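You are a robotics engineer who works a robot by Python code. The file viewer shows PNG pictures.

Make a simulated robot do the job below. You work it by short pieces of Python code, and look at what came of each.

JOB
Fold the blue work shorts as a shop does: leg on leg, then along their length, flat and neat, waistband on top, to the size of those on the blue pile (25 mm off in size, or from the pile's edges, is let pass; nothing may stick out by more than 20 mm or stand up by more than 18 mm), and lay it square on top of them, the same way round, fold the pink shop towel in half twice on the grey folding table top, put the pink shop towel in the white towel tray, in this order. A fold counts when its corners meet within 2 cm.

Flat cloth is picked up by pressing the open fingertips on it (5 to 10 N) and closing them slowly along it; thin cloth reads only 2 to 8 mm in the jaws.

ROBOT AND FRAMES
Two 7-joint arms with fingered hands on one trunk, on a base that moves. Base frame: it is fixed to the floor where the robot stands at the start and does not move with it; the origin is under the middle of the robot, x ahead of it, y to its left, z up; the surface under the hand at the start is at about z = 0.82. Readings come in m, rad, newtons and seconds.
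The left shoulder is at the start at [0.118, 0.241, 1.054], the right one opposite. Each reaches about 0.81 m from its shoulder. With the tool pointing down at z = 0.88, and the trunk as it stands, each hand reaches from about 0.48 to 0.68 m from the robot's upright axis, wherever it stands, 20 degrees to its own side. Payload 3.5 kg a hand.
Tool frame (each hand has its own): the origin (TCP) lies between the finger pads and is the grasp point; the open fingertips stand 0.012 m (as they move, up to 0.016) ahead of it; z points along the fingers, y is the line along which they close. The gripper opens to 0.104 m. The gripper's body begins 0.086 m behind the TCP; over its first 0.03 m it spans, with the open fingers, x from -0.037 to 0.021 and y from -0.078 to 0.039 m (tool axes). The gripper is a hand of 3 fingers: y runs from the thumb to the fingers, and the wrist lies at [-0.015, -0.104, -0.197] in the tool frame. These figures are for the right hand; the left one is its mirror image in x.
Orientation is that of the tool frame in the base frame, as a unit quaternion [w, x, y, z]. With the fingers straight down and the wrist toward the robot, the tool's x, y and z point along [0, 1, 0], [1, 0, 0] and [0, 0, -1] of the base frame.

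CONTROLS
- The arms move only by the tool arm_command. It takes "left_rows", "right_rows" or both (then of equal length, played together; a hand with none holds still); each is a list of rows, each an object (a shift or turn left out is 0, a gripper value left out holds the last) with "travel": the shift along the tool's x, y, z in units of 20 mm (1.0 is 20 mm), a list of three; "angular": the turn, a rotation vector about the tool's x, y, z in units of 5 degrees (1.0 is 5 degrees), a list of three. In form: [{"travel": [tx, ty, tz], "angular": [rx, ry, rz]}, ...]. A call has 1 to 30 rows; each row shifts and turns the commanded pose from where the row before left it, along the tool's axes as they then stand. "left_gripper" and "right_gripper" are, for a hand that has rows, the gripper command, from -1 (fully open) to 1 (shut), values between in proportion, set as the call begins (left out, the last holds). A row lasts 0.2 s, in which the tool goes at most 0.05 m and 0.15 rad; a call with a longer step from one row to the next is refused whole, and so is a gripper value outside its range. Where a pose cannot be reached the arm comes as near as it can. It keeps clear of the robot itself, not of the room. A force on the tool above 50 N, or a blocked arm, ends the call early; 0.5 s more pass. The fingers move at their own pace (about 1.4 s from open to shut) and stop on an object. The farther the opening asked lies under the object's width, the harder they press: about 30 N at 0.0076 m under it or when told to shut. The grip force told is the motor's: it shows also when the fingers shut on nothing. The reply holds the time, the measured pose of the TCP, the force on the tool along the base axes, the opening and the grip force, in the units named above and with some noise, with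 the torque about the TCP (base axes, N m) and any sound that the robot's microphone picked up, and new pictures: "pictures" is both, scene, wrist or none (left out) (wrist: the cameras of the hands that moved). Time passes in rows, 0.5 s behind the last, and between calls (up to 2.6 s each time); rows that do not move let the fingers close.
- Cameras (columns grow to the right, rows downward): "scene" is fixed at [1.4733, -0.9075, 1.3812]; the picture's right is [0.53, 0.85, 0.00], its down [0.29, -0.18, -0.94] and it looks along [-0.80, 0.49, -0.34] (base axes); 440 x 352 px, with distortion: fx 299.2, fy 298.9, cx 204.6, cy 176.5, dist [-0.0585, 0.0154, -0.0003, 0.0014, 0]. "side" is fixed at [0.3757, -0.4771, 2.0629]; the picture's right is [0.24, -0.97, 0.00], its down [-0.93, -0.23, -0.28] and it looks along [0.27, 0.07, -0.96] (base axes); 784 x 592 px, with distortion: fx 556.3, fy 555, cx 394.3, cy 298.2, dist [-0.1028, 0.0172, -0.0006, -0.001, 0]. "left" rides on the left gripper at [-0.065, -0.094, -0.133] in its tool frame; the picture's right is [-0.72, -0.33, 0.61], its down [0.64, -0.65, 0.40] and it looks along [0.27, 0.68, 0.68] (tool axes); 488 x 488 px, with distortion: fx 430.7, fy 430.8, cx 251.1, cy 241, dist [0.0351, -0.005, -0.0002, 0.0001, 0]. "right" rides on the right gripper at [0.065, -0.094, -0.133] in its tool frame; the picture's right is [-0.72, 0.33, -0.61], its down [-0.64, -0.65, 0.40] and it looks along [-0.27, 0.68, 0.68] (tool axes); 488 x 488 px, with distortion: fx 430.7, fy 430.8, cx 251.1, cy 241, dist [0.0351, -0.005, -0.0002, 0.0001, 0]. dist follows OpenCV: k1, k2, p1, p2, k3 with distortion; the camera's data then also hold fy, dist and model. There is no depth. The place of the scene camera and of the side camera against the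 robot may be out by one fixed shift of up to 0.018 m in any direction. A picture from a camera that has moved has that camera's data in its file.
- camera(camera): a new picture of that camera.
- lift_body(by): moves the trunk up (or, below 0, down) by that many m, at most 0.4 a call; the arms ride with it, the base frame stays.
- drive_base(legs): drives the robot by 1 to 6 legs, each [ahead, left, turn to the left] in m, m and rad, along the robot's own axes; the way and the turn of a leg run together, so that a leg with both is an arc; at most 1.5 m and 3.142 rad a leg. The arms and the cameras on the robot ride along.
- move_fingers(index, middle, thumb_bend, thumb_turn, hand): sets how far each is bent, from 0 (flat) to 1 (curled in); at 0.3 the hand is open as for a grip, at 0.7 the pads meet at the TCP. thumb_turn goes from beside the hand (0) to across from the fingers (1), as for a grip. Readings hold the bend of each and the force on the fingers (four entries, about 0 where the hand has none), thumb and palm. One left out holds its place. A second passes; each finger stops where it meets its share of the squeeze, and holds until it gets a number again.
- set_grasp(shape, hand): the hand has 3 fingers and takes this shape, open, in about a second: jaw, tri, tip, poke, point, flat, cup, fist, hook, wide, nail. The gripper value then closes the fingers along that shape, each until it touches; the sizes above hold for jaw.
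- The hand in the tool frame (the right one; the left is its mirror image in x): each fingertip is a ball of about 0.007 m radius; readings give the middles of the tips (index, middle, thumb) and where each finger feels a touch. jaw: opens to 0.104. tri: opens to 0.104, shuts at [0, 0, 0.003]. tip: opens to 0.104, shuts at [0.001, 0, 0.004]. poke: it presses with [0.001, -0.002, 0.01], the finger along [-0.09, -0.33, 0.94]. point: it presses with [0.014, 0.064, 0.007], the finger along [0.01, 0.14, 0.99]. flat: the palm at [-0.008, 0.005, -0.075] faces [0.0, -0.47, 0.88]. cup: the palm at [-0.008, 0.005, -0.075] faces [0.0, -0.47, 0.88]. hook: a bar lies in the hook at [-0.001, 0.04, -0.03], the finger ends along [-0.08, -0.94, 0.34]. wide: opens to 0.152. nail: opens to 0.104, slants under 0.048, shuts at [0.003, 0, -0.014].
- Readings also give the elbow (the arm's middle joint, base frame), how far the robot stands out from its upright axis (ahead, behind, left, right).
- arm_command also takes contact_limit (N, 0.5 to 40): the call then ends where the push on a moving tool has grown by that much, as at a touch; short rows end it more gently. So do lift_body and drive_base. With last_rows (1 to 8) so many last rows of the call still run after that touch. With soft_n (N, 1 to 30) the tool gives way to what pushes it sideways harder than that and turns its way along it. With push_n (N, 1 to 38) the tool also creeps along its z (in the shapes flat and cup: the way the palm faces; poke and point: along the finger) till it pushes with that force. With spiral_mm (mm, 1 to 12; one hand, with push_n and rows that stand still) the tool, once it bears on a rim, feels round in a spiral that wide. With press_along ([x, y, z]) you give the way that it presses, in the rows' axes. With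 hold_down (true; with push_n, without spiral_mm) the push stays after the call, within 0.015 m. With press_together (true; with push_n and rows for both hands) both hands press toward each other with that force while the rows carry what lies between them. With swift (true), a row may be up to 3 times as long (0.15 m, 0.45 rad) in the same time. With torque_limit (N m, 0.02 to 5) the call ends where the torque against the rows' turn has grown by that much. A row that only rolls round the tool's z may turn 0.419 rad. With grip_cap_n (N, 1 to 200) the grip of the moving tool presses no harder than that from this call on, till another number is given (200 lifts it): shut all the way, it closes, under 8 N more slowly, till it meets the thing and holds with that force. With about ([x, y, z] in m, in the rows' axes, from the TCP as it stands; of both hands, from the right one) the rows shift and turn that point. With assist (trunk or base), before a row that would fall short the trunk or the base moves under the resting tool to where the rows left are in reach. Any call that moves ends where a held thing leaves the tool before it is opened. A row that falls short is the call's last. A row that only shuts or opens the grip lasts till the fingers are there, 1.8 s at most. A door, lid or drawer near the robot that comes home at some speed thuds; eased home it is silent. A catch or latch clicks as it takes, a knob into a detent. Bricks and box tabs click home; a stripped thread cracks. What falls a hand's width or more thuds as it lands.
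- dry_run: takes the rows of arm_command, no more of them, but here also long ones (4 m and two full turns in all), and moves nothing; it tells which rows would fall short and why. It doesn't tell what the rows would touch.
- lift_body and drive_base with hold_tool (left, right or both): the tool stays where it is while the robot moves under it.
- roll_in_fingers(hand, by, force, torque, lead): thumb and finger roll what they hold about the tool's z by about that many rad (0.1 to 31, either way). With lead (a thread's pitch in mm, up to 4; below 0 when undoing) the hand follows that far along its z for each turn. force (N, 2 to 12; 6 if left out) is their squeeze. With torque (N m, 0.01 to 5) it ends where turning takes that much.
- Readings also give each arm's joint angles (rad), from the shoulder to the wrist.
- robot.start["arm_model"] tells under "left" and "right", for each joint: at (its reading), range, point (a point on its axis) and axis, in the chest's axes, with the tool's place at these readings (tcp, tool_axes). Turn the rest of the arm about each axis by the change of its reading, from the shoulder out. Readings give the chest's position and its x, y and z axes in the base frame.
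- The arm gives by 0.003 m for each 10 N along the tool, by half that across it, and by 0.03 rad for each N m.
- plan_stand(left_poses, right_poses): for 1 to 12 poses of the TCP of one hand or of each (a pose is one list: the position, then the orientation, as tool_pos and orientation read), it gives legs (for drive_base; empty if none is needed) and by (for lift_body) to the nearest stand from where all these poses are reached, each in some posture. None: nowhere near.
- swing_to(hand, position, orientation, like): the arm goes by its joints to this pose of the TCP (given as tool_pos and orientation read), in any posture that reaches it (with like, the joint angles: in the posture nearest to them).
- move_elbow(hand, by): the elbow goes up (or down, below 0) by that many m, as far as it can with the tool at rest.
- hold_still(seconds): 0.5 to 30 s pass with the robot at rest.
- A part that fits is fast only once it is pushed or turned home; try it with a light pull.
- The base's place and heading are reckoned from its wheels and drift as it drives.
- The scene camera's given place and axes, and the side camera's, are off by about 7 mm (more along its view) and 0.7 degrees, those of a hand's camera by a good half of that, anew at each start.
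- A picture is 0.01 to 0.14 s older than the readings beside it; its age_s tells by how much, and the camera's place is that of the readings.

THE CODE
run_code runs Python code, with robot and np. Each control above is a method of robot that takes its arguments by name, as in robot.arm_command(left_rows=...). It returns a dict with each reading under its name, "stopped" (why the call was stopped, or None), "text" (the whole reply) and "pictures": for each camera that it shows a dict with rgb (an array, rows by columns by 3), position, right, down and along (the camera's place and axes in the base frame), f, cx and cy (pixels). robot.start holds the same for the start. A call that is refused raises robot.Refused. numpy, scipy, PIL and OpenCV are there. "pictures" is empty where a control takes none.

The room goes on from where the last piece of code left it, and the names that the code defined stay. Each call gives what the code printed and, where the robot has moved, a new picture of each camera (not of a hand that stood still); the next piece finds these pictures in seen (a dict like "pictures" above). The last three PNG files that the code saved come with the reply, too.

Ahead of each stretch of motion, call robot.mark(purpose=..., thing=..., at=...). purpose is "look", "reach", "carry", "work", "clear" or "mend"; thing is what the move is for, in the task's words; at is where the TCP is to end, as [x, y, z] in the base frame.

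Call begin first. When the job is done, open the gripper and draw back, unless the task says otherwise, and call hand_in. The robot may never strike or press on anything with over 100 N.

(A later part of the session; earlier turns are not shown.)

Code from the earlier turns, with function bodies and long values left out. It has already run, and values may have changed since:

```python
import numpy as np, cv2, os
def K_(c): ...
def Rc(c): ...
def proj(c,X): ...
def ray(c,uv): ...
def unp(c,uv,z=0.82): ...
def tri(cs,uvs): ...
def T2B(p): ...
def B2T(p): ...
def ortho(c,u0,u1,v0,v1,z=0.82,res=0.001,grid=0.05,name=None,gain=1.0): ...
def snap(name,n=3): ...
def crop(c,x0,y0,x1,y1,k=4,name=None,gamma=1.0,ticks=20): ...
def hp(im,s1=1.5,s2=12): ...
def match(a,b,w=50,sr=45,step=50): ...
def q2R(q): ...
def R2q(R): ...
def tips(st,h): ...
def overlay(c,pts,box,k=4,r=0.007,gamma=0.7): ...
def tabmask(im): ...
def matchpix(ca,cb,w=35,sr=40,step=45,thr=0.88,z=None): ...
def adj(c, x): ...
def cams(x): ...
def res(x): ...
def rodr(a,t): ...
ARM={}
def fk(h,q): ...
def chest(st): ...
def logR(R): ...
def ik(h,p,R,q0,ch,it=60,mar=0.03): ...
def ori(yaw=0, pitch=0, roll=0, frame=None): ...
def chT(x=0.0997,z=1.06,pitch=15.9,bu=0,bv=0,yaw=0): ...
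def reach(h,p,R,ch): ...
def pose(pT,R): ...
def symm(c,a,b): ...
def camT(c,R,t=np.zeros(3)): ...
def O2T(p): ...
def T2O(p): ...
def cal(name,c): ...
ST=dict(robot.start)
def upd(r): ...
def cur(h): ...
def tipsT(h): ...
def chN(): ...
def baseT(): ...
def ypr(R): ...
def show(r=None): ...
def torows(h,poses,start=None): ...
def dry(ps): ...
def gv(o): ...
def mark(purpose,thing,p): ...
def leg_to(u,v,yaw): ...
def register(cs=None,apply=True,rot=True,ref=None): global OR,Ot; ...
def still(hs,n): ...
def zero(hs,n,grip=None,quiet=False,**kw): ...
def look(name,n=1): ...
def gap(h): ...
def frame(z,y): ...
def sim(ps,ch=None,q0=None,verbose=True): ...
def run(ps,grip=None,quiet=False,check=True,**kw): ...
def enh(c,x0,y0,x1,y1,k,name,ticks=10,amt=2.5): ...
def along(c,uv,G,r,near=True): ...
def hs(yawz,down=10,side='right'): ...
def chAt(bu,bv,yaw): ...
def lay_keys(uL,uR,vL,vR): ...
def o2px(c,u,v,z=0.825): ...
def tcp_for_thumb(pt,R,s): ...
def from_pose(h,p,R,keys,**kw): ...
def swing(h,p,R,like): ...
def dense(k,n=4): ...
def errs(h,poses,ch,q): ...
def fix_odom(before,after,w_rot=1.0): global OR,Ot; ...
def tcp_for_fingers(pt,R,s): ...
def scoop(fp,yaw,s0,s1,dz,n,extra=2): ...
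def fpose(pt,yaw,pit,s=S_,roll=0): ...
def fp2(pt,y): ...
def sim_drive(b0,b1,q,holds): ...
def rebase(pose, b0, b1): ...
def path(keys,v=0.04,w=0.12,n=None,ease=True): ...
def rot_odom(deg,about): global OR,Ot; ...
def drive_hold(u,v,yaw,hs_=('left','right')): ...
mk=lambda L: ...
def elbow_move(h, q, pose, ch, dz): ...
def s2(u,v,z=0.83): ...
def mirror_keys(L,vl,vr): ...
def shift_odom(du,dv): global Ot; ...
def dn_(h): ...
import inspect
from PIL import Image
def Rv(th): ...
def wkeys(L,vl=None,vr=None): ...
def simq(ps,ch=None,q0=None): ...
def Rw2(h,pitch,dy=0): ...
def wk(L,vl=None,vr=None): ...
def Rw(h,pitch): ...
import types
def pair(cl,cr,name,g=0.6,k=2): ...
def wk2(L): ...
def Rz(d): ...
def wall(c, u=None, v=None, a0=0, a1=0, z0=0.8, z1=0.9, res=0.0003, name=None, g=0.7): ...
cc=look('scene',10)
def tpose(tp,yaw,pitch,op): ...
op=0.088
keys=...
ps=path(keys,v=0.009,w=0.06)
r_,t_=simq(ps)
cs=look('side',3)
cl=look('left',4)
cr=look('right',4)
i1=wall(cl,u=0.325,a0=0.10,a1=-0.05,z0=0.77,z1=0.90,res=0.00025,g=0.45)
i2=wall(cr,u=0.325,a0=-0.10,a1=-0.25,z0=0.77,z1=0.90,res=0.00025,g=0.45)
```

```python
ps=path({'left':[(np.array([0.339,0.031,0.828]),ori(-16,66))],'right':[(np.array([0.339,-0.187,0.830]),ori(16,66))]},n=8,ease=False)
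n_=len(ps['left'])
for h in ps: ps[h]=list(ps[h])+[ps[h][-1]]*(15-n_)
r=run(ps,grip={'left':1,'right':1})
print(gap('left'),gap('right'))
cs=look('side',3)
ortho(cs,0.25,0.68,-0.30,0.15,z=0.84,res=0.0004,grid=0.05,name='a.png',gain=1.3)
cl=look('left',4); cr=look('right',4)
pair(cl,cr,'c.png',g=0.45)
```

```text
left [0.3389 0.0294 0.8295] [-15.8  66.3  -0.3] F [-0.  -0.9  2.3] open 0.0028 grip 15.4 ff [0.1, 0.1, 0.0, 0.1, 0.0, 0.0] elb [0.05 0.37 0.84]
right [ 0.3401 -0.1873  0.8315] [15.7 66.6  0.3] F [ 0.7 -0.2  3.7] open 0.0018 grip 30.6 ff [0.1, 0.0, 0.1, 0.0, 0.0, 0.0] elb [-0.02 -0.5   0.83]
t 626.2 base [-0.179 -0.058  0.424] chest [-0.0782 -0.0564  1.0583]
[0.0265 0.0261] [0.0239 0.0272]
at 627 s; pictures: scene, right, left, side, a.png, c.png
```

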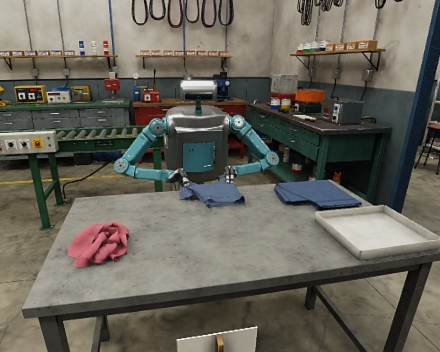

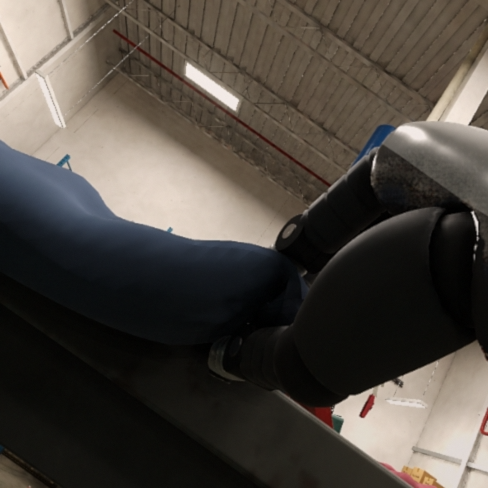

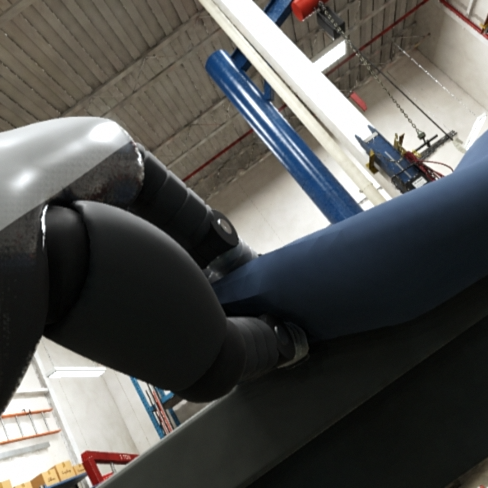

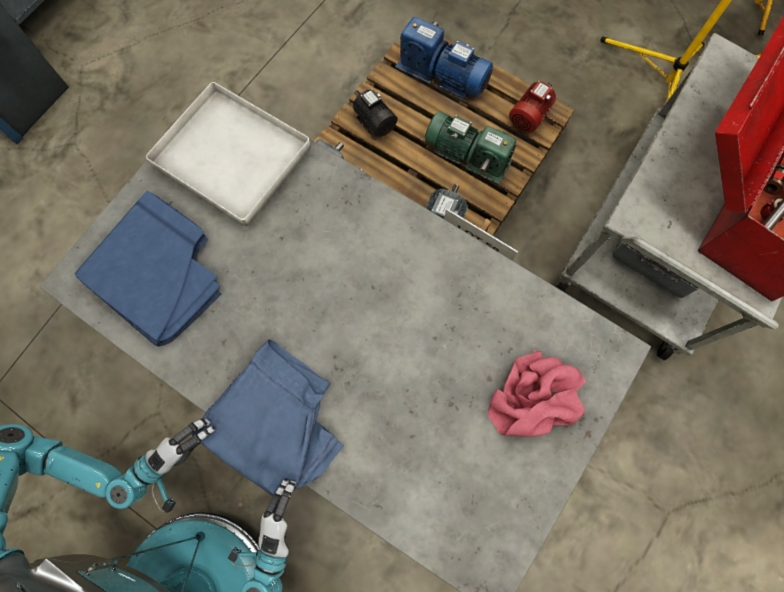

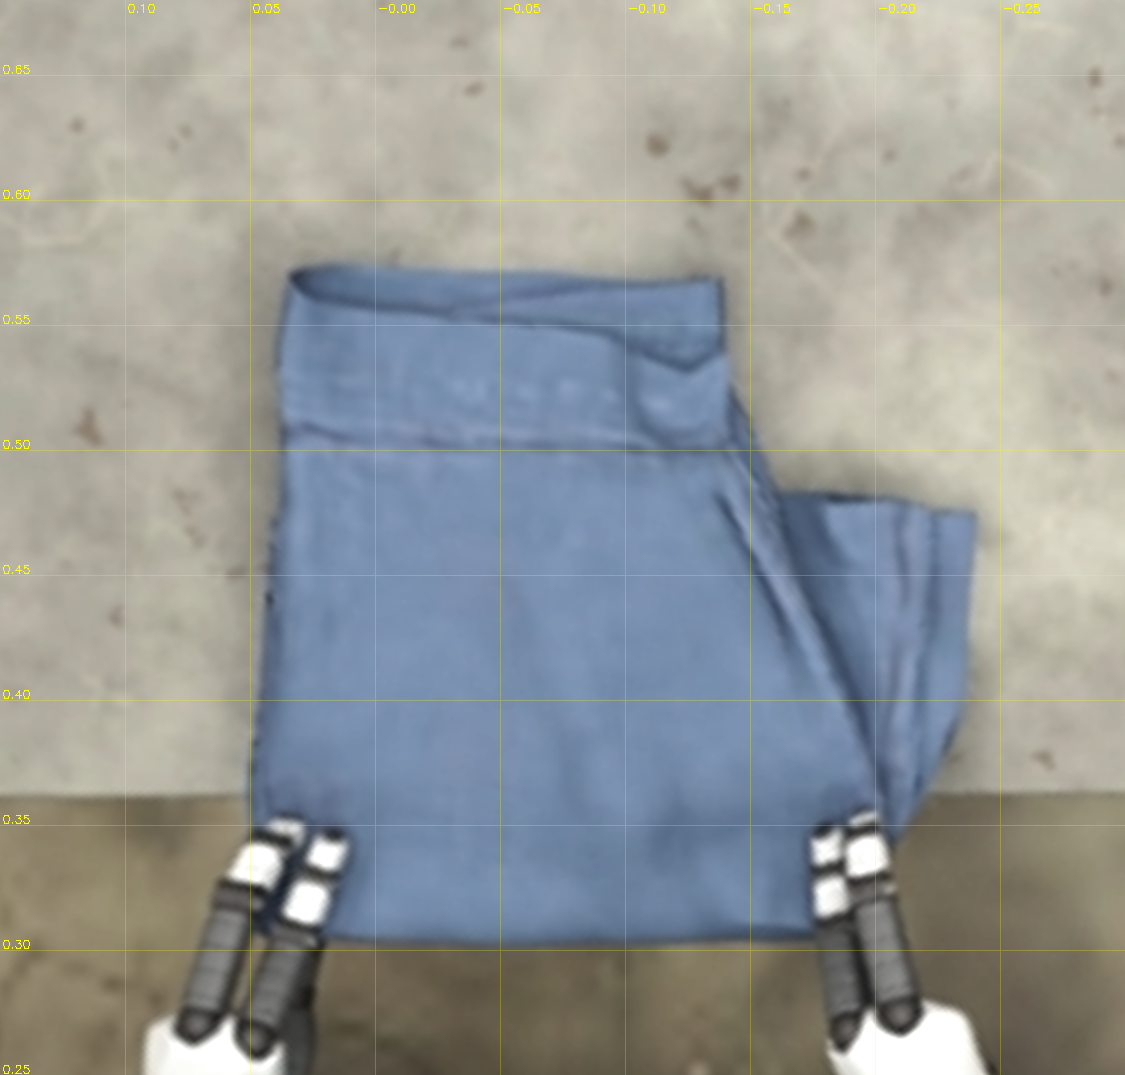

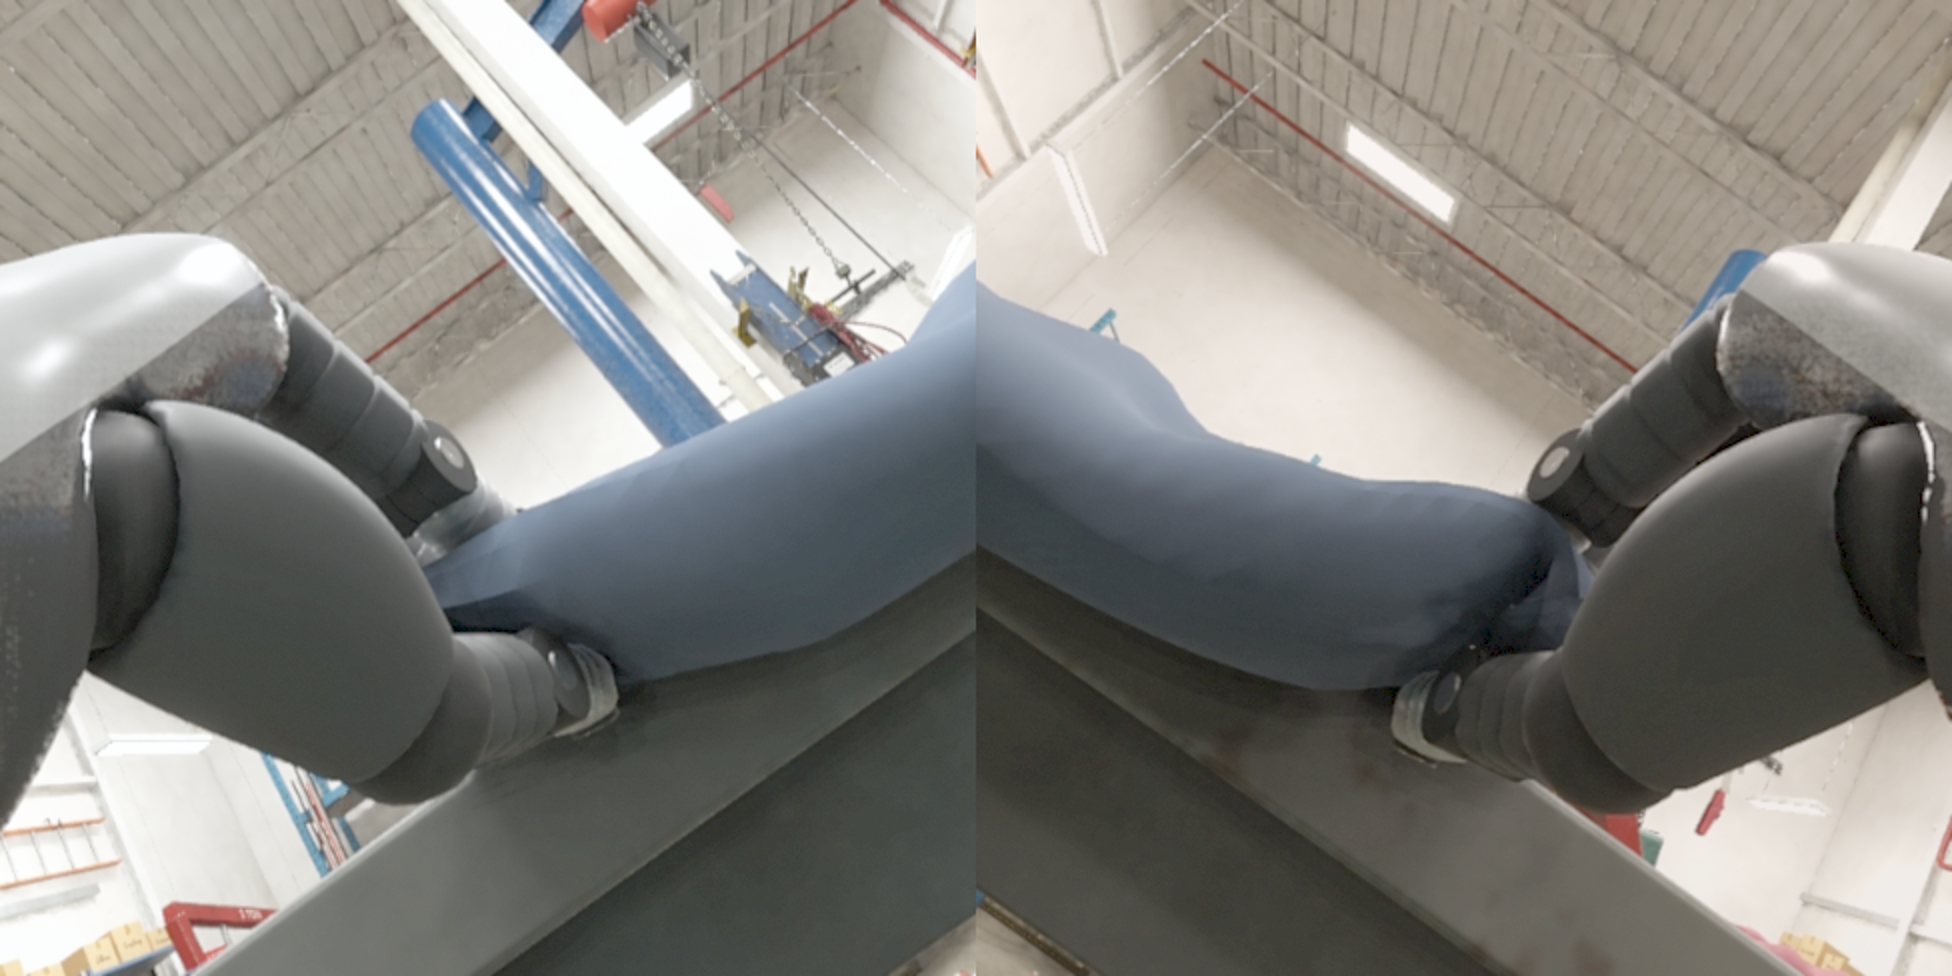

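```python
RG0={'left':ori(-16,66),'right':ori(16,66)}
def Rw(h,pitch): return Rv(66-pitch)@RG0[h]
def fk(L,vl,vr,du=0):
    return {'left':[(np.array([u,vl+s_*0.5,z]),Rw2('left',p,dy)) for u,z,p,dy,s_ in L],'right':[(np.array([u+du,vr-s_*0.5,z]),Rw2('right',p,dy)) for u,z,p,dy,s_ in L]}
KL=[(0.349,0.868,56,1,0.005),(0.385,0.95,37,3,0.009),(0.43,1.04,24,4,0.010),(0.50,1.118,16,4,0.010)]
ps=path(fk(KL,0.0295,-0.187),v=0.02); print(len(ps['left']))
qL,t_=simq(ps); print(t_)
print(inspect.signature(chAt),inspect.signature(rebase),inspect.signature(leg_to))
cc=look('scene',4)
crop(cc,220,40,440,260,5,'a.png',gamma=0.7)
for nm,uv,z in [('bench near corner top',(323,134),0.88),('bench left-front top',(252,104),0.88),('bench leg foot',(366,205),0.0),('blue post',(400,205),0.0)]:
    print(nm,unp(cc,np.array([uv]),z))
print(unp(cs,np.array([[67,87],[20,142]]),0.0),unp(cs,np.array([[67,87],[20,142]]),0.8))
print(ST.keys())
```

```text
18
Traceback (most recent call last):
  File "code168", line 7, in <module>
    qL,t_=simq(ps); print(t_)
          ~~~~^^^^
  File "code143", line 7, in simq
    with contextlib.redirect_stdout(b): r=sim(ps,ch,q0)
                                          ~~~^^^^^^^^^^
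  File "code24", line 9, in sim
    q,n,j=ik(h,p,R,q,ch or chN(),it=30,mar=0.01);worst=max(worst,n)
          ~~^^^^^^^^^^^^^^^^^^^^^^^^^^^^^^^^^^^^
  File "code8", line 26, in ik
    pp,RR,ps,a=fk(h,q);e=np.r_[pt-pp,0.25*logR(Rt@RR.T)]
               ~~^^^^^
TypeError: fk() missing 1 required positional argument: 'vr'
at 627 s; pictures: none, as the robot has not moved
```

```python
fold_keys=fk
def fk(h,q):
    m=ARM[h];R=np.eye(3);t=np.zeros(3);ps=[];as_=[]
    for i in range(7):
        ps.append(R@m['pt'][i]+t);as_.append(R@m['ax'][i])
        Ri=rodr(m['ax'][i],q[i]-m['at'][i]);t=t+R@(m['pt'][i]-Ri@m['pt'][i]);R=R@Ri
    return R@m['tcp']+t,R@m['R'],np.array(ps),np.array(as_)
KEEP={k_:f_ for k_,f_ in globals().items() if isinstance(f_,types.FunctionType)}
print(sorted(KEEP))
ps=path(fold_keys(KL,0.0295,-0.187),v=0.02); print(len(ps['left']))
qL,t_=simq(ps); print(t_)
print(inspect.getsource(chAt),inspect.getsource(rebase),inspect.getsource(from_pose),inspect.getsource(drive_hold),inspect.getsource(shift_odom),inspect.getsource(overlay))
cc=look('scene',4)
crop(cc,220,40,440,260,5,'a.png',gamma=0.7)
for nm,uv,z in [('bench near corner top',(323,134),0.88),('bench left-front top',(252,104),0.88),('bench leg foot',(363,204),0.0),('blue post',(400,205),0.0)]:
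    print(nm,unp(cc,np.array([uv]),z))
print(unp(cs,np.array([[67,87],[20,142]]),0.0),unp(cs,np.array([[67,87],[20,142]]),0.8))
print(ARM['left']['lo'],ARM['left']['hi'])
```

```text
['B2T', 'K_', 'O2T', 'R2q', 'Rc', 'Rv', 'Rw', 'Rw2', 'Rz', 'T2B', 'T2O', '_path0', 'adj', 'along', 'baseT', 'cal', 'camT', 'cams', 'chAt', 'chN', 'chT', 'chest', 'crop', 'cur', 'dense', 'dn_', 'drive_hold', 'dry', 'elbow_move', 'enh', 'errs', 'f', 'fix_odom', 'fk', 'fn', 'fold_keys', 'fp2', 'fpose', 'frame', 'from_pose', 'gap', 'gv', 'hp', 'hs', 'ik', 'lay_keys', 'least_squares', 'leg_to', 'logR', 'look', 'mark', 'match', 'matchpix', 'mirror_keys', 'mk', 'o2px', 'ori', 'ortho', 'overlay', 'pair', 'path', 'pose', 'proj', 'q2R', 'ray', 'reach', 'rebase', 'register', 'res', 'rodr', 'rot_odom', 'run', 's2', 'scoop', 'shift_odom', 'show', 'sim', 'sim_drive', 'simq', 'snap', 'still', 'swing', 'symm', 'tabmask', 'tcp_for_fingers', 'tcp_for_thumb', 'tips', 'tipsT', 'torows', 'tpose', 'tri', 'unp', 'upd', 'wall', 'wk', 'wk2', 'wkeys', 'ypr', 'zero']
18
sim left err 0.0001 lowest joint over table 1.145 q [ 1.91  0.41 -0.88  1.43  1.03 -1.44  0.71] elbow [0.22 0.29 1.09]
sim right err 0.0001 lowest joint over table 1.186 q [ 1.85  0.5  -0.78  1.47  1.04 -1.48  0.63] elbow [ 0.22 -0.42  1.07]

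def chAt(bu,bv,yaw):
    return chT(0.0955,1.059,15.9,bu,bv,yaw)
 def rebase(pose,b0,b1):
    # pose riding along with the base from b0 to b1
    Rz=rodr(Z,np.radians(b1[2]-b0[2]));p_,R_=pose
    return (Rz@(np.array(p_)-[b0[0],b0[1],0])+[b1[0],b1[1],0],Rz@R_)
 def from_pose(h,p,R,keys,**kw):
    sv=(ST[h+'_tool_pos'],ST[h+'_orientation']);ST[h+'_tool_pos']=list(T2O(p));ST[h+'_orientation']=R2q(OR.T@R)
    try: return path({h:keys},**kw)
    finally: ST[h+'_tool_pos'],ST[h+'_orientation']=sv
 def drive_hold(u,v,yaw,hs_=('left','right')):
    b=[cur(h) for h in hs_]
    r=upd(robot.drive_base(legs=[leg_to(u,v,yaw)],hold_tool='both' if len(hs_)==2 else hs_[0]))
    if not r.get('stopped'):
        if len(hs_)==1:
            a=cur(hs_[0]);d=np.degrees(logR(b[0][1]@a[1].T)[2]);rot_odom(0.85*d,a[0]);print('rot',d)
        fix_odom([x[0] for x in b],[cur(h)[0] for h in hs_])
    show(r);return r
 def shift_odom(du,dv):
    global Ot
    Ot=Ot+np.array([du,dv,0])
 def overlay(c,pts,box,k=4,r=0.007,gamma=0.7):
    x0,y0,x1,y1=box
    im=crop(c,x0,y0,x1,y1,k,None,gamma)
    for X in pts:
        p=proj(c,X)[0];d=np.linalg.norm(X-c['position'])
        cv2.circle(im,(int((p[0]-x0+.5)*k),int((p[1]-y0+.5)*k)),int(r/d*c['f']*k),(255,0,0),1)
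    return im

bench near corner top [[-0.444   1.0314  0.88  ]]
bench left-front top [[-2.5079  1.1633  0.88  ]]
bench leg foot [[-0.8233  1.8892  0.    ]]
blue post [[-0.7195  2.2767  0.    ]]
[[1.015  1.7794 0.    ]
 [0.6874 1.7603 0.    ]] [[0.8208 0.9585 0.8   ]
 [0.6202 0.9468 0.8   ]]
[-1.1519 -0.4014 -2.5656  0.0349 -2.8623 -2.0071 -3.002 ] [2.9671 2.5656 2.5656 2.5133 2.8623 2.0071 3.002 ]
at 627 s; pictures: a.png
```

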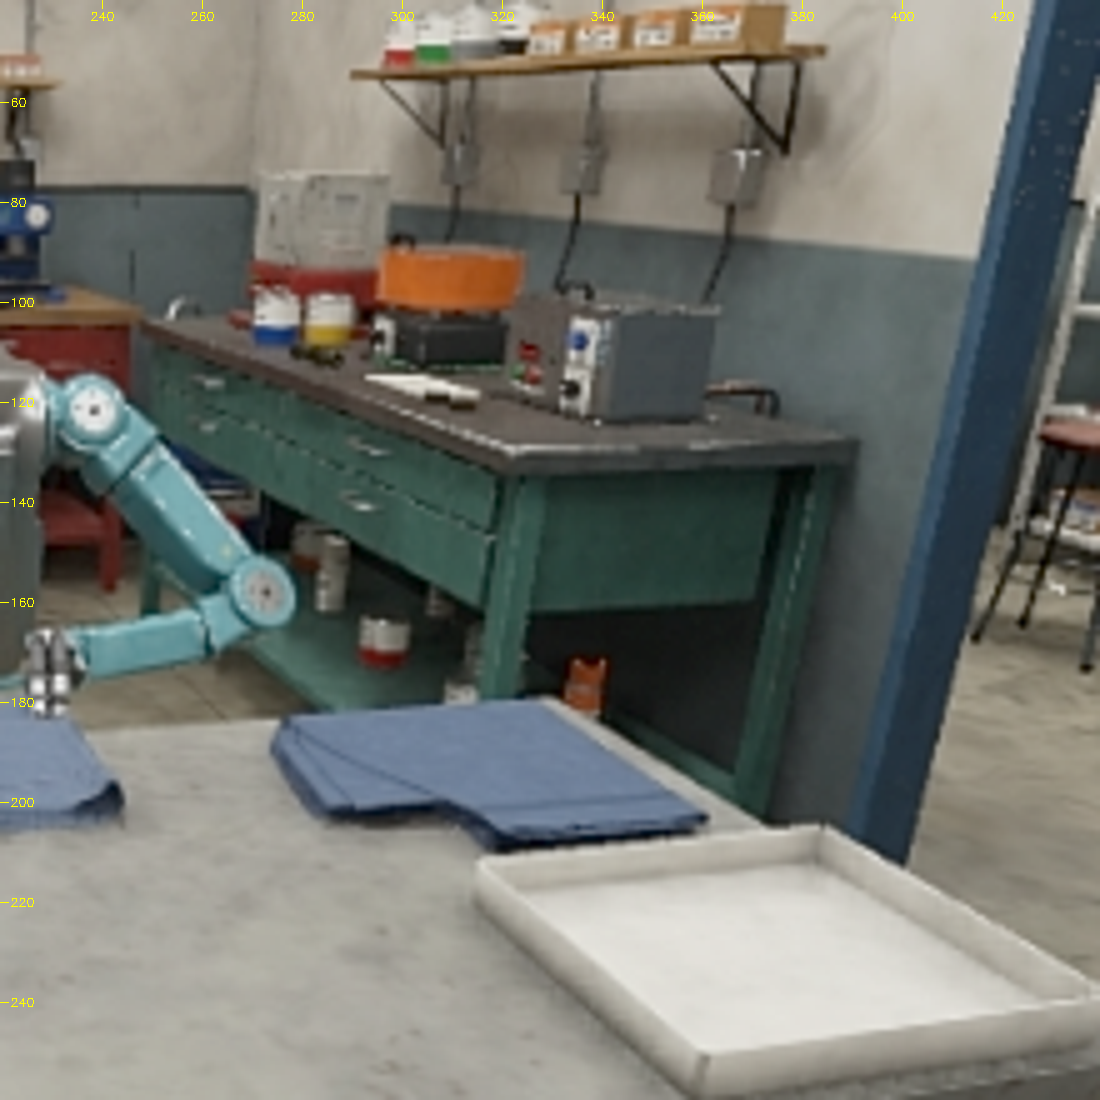

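```python
mark('carry','folded blue work shorts to the blue pile',[0.464,0.491,0.875])
ps=path(fold_keys(KL,0.0295,-0.187),v=0.02)
r=run(ps)
print(gap('left'),gap('right'))
cs=look('side',3); cc=look('scene',8)
crop(cc,165,115,265,215,11,'a.png',gamma=0.6,ticks=10)
enh(cs,150,290,350,470,6,'b.png',ticks=20,amt=1.5)
cl=look('left',3); cr=look('right',3)
pair(cl,cr,'c.png',g=0.5)
```

```text
left [0.5008 0.0329 1.1156] [-10.8  16.3 -12.4] F [ 0.2 -2.2 -1.6] open 0.0 grip 30.3 ff [0.0, 0.0, 0.0, 0.1, 0.1, 0.1] elb [0.23 0.28 1.09]
right [ 0.5009 -0.1909  1.1133] [10.5 16.4 12.8] F [-0.2  2.7 -0.2] open 0.0 grip 29.9 ff [0.0, 0.0, 0.1, 0.0, 0.0, 0.0] elb [ 0.22 -0.42  1.07]
t 631.2 base [-0.179 -0.058  0.424] chest [-0.0778 -0.0574  1.0595]
[0.0172 0.0159] [0.0184 0.0209]
at 633 s; pictures: scene, right, left, side, a.png, b.png, c.png
```

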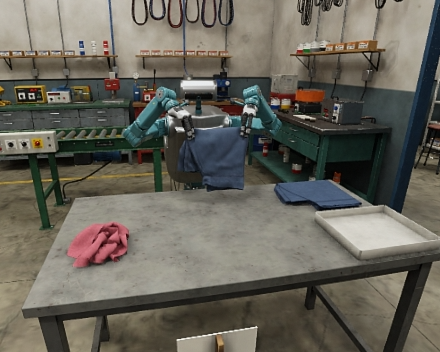

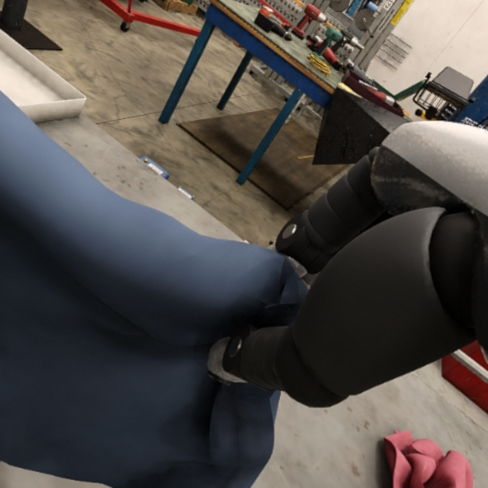

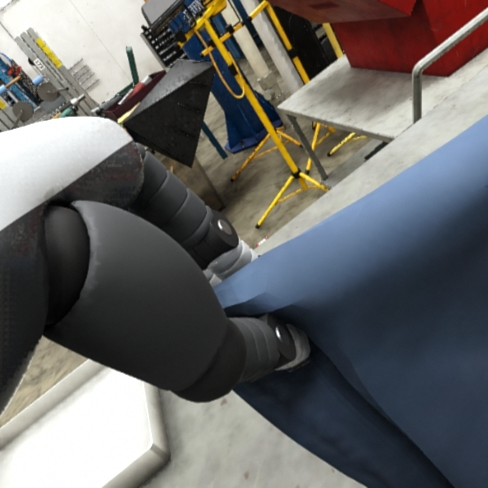

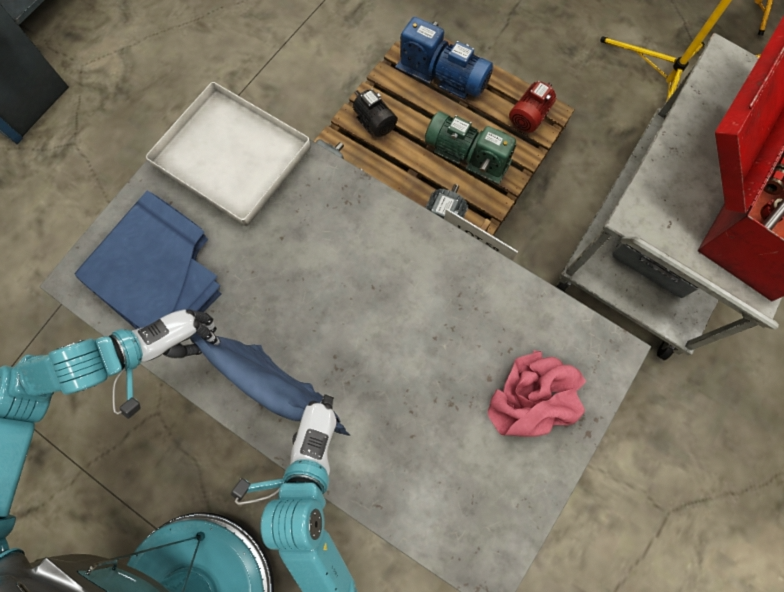

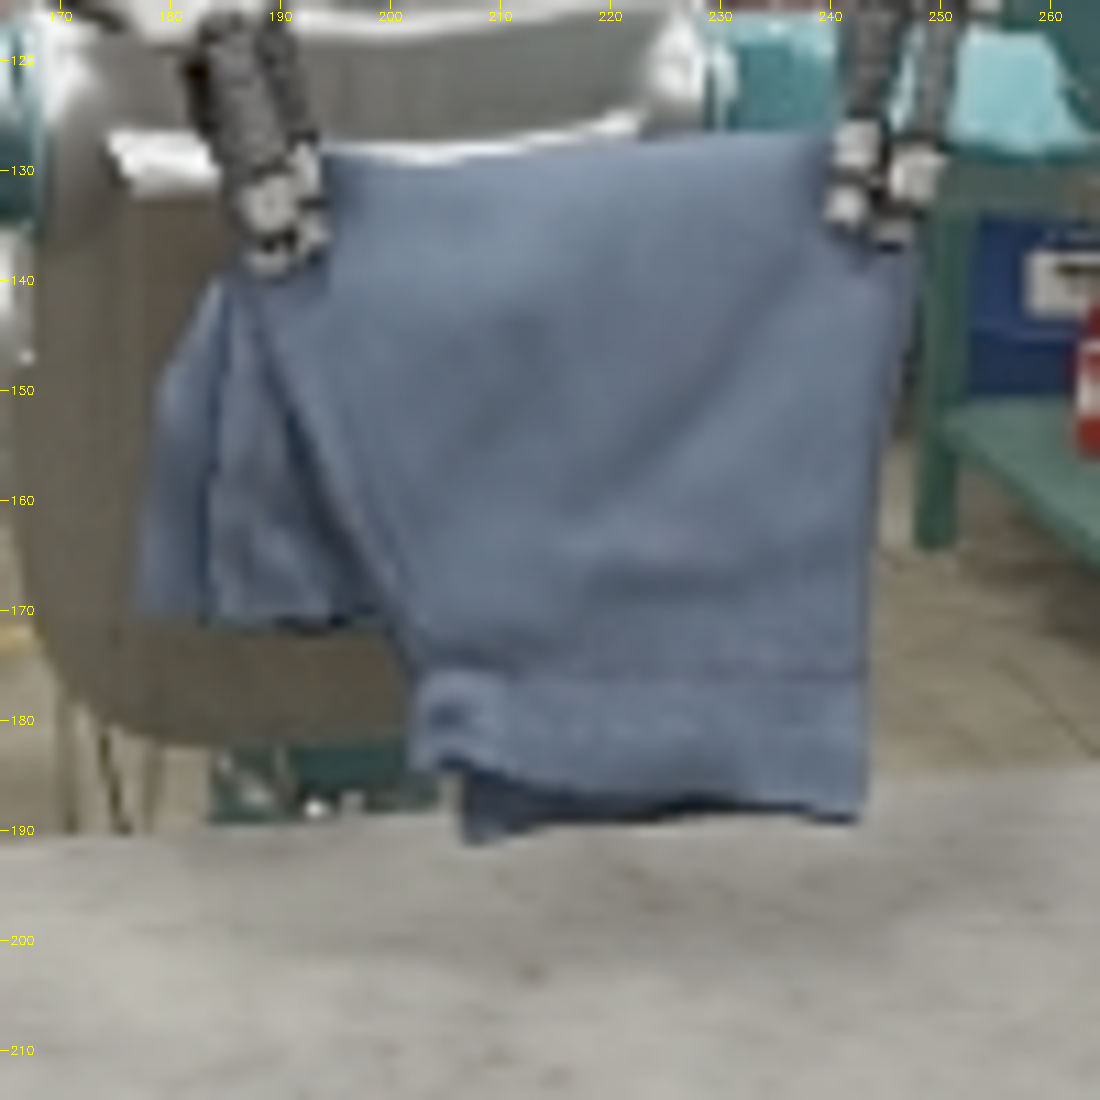

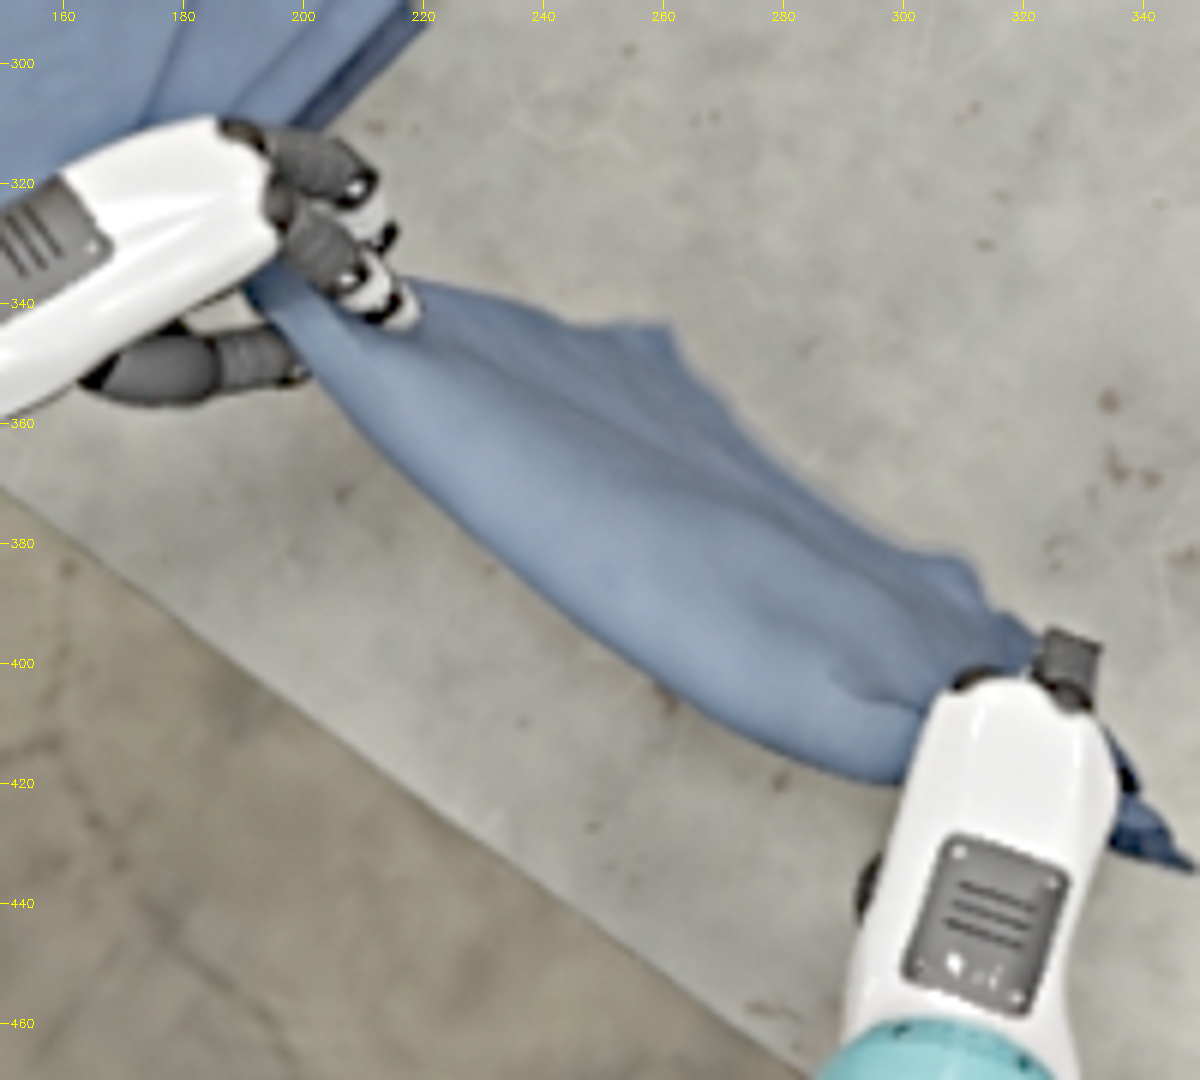

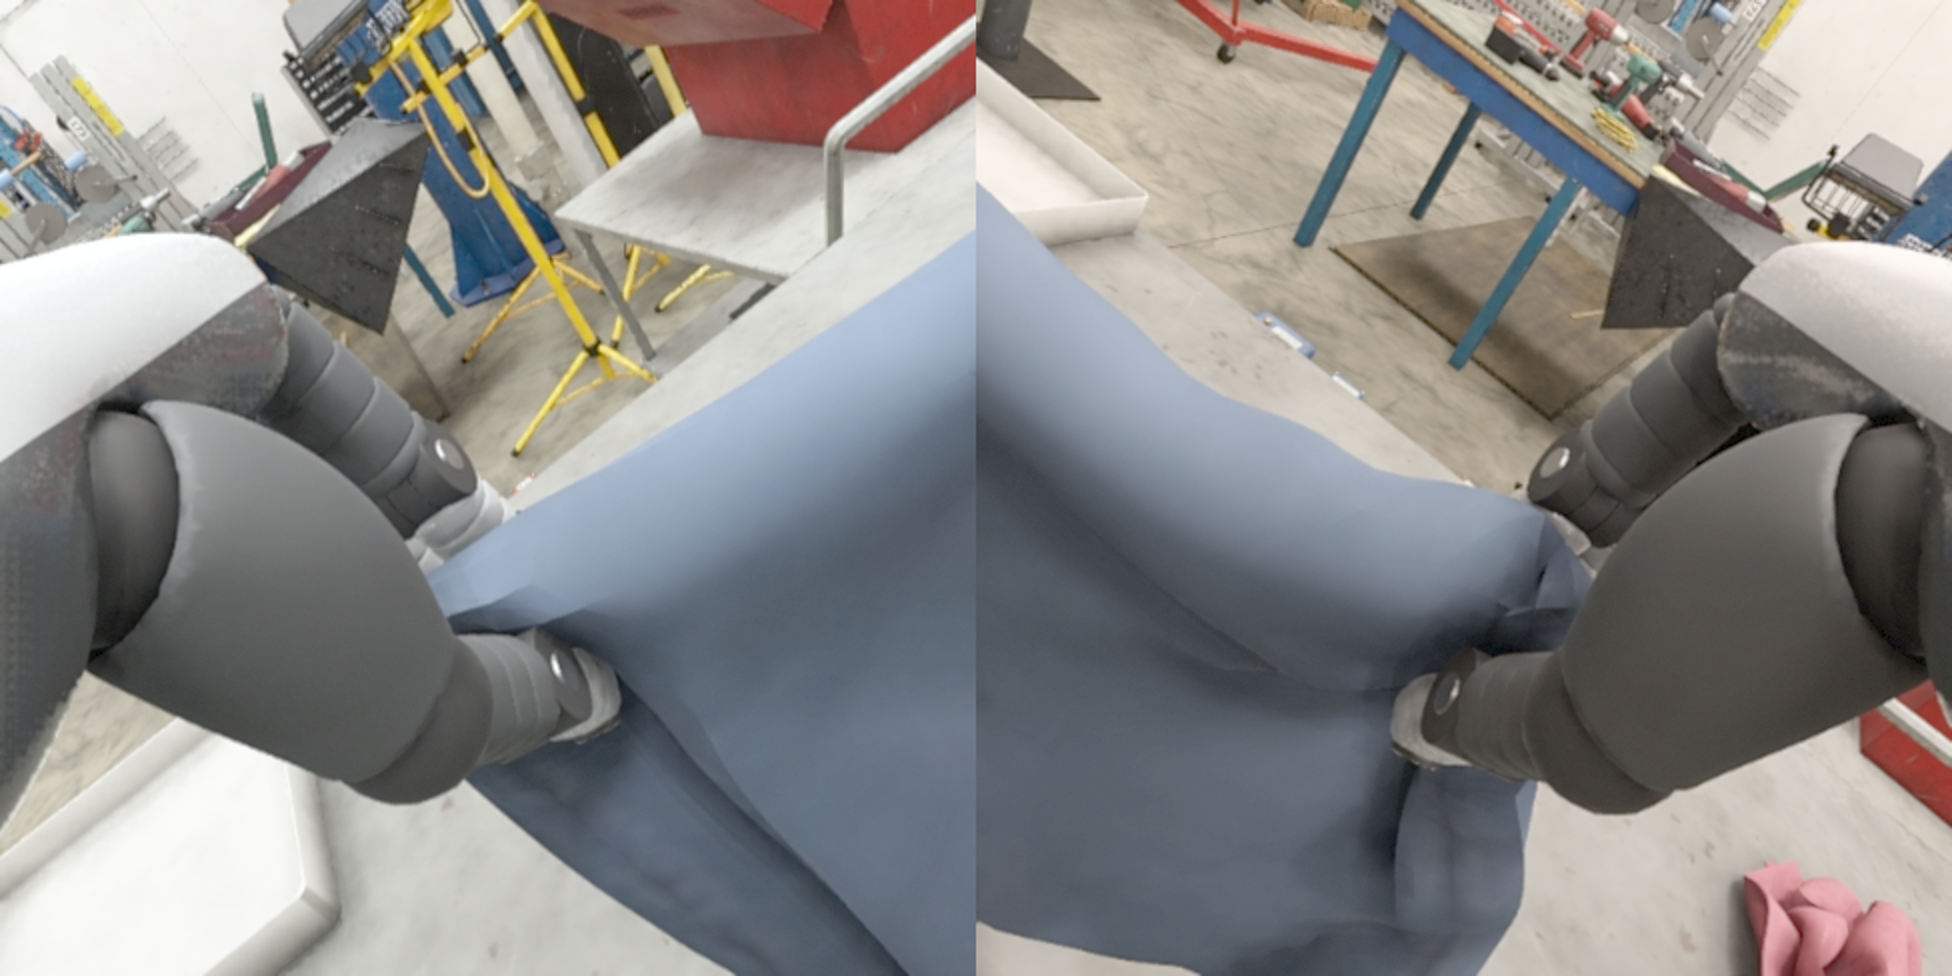

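```python
B1=(-0.115,0.392,0.0); b0=baseT()
ch1=chAt(*B1)
st={h:rebase(cur(h),b0,B1) for h in ('left','right')}
print(st['left'][0],st['right'][0])
def lay2(L,vl,vr,du):
    return {'left':[(np.array([u,vl,z]),Rz(-1.5)@Rw2('left',p,dy)) for u,z,p,dy in L],'right':[(np.array([u+du,vr,z]),Rz(-1.5)@Rw2('right',p,dy)) for u,z,p,dy in L]}
KP=[(0.705,1.108,28,3),(0.68,1.078,34,2),(0.598,0.995,45,1),(0.518,0.917,48,0),(0.468,0.884,48,0)]
k_=lay2(KP,0.491,0.267,-0.006)
ps={h:from_pose(h,*st[h],k_[h],v=0.02)[h] for h in k_}
r_,t_=simq(ps,ch1); print(t_)
for n_ in (1,3):
    k_=lay2(KP[:n_],0.491,0.267,-0.006); ps={h:from_pose(h,*st[h],k_[h],v=0.02)[h] for h in k_}; print(simq(ps,ch1)[1])
r=upd(robot.drive_base(legs=[leg_to(*B1)])); show(r)
cs=look('side',3)
pts=list(tipsT('left'))+list(tipsT('right'))
uv=proj(cs,np.array(pts)); print(uv)
x0,y0=int(uv[:,0].min()-40),int(uv[:,1].min()-40)
Image.fromarray(overlay(cs,pts,(max(x0,0),y0,max(x0,0)+200,y0+160),7)).save('a.png')
```

```text
[0.5651 0.4782 1.1156] [0.5636 0.2544 1.1133]
sim left err 0.0002 lowest joint over table 0.94 q [ 0.83  0.71 -0.89  2.27 -0.28 -0.97  1.17] elbow [0.14 0.81 0.86]
sim right err 0.0003 lowest joint over table 0.949 q [ 0.76  0.75 -0.83  2.32 -0.3  -0.99  1.17] elbow [ 0.13 -0.04  0.85]

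sim left err 0.0001 lowest joint over table 1.086 q [ 1.95  0.16 -0.86  0.68  0.98 -0.92  0.22] elbow [0.3  0.66 1.1 ]
sim right err 0.0 lowest joint over table 1.072 q [ 1.9   0.23 -0.82  0.82  0.89 -0.99  0.31] elbow [0.3  0.1  1.09]

sim left err 0.0001 lowest joint over table 0.974 q [ 1.36  0.58 -0.9   1.81  0.27 -0.89  0.94] elbow [0.24 0.78 0.94]
sim right err 0.0003 lowest joint over table 0.969 q [ 1.31  0.61 -0.83  1.86  0.25 -0.93  0.93] elbow [ 0.23 -0.    0.94]

left [0.5682 0.476  1.1155] [-11.2  16.4 -12.3] F [-0.9 -2.5 -1.4] open 0.0 grip 30.1 ff [0.1, 0.1, 0.0, 0.0, 0.0, 0.0] elb [0.29 0.72 1.09]
right [0.5636 0.2522 1.1133] [ 9.9 16.6 12.8] F [ 0.1  3.5 -0.8] open 0.0 grip 29.9 ff [0.0, 0.0, 0.0, 0.1, 0.1, 0.0] elb [0.28 0.02 1.07]
t 636.0 base [-0.11   0.387  0.023] chest [-0.0144  0.3898  1.0584]
[[ 65.3037 188.3867]
 [ 61.6095 183.6805]
 [ 58.7409 193.499 ]
 [140.3826 245.8378]
 [149.2763 248.0094]
 [140.9752 256.5889]]
at 637 s; pictures: scene, right, left, side, a.png
```

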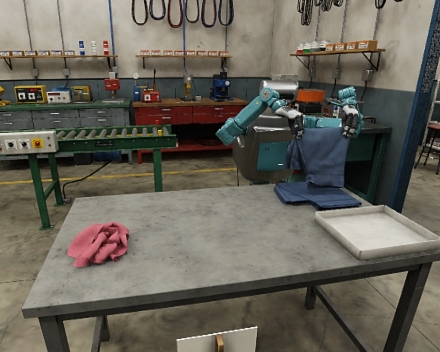

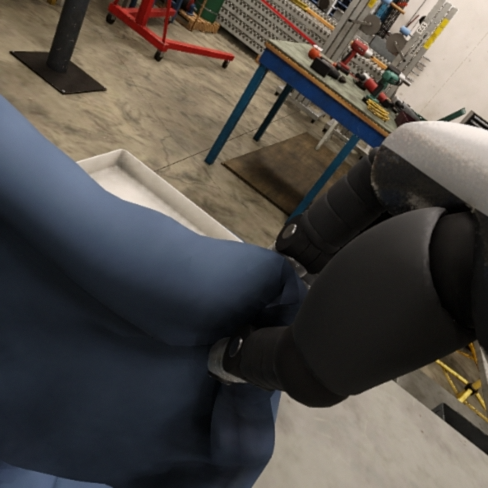

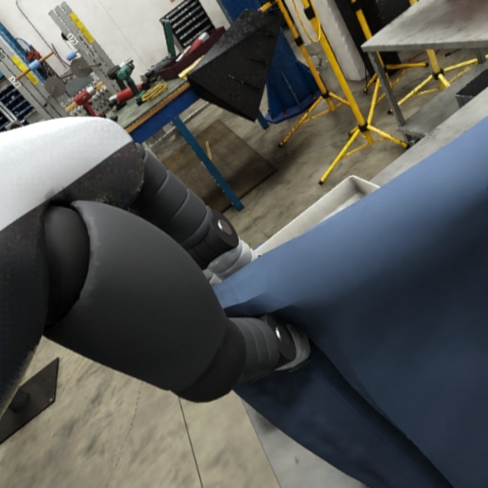

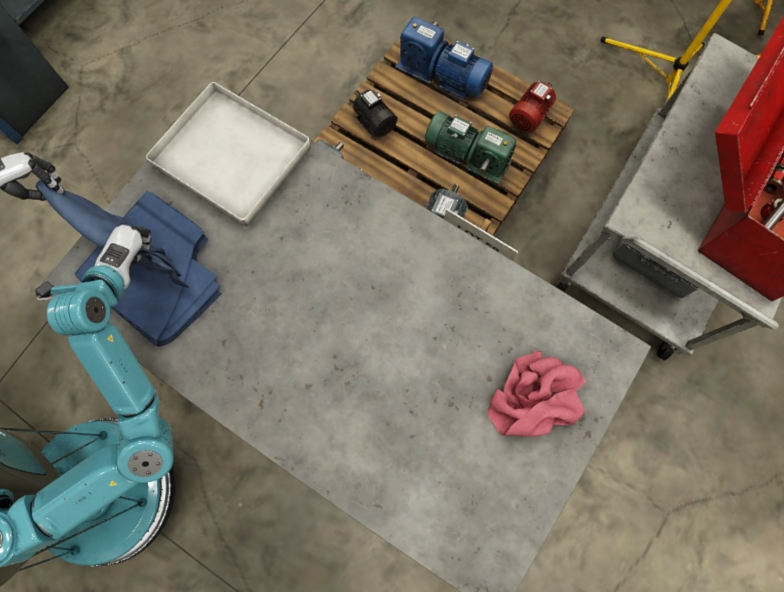

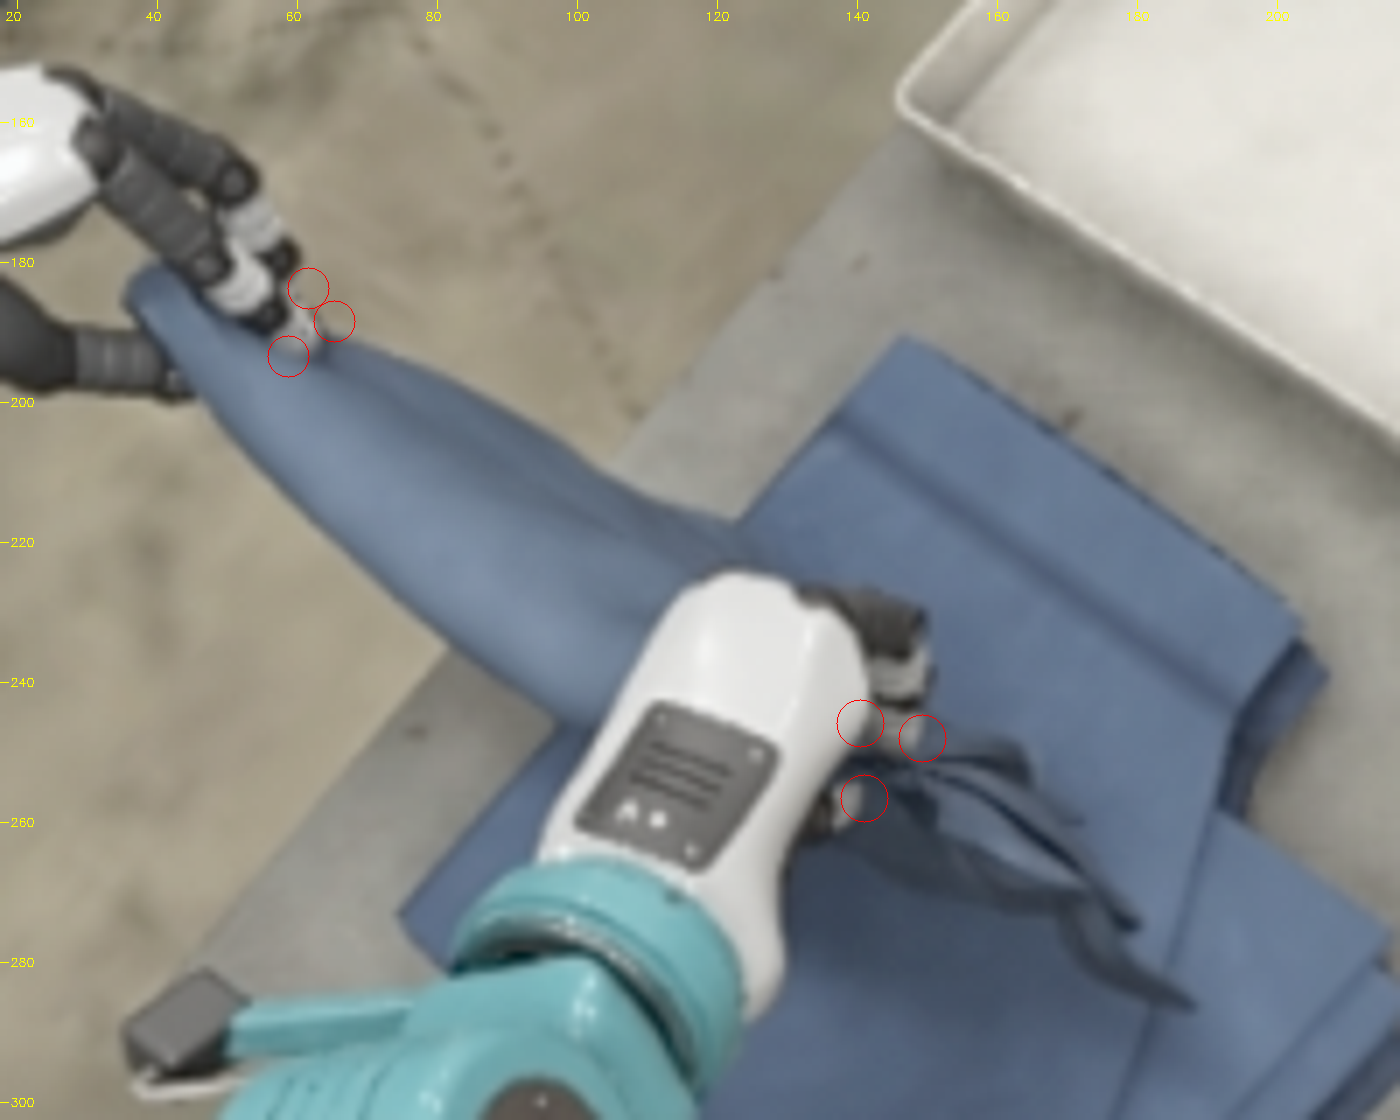

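```python
shift_odom(-0.005,0.005)
print(cur('left')[0],cur('right')[0])
k_=lay2([(0.700,1.110,28,3)],0.491,0.266,-0.006)
ps=path(k_,v=0.018); print(len(ps['left']))
r=run(ps)
cs=look('side',3); cc=look('scene',8)
crop(cc,270,105,390,235,9,'a.png',gamma=0.6,ticks=10)
enh(cs,70,100,270,310,6,'b.png',ticks=20,amt=1.5)
cl=look('left',3); cr=look('right',3)
pair(cl,cr,'c.png',g=0.5)
```

```text
[0.5632 0.481  1.1155] [0.5586 0.2572 1.1133]
9
left [0.6983 0.4909 1.1096] [-12.2  28.4 -10.8] F [-0.3 -2.9 -1.4] open 0.0 grip 29.4 ff [0.1, 0.0, 0.0, 0.0, 0.0, 0.0] elb [0.3  0.67 1.09]
right [0.6953 0.266  1.1099] [ 8.8 28.4 11.3] F [ 0.4  2.9 -0.1] open 0.0 grip 30.4 ff [0.0, 0.0, 0.0, 0.0, 0.0, 0.1] elb [0.3  0.1  1.08]
t 639.7 base [-0.115  0.393  0.023] chest [-0.0193  0.3949  1.0584]
at 641 s; pictures: scene, right, left, side, a.png, b.png, c.png
```

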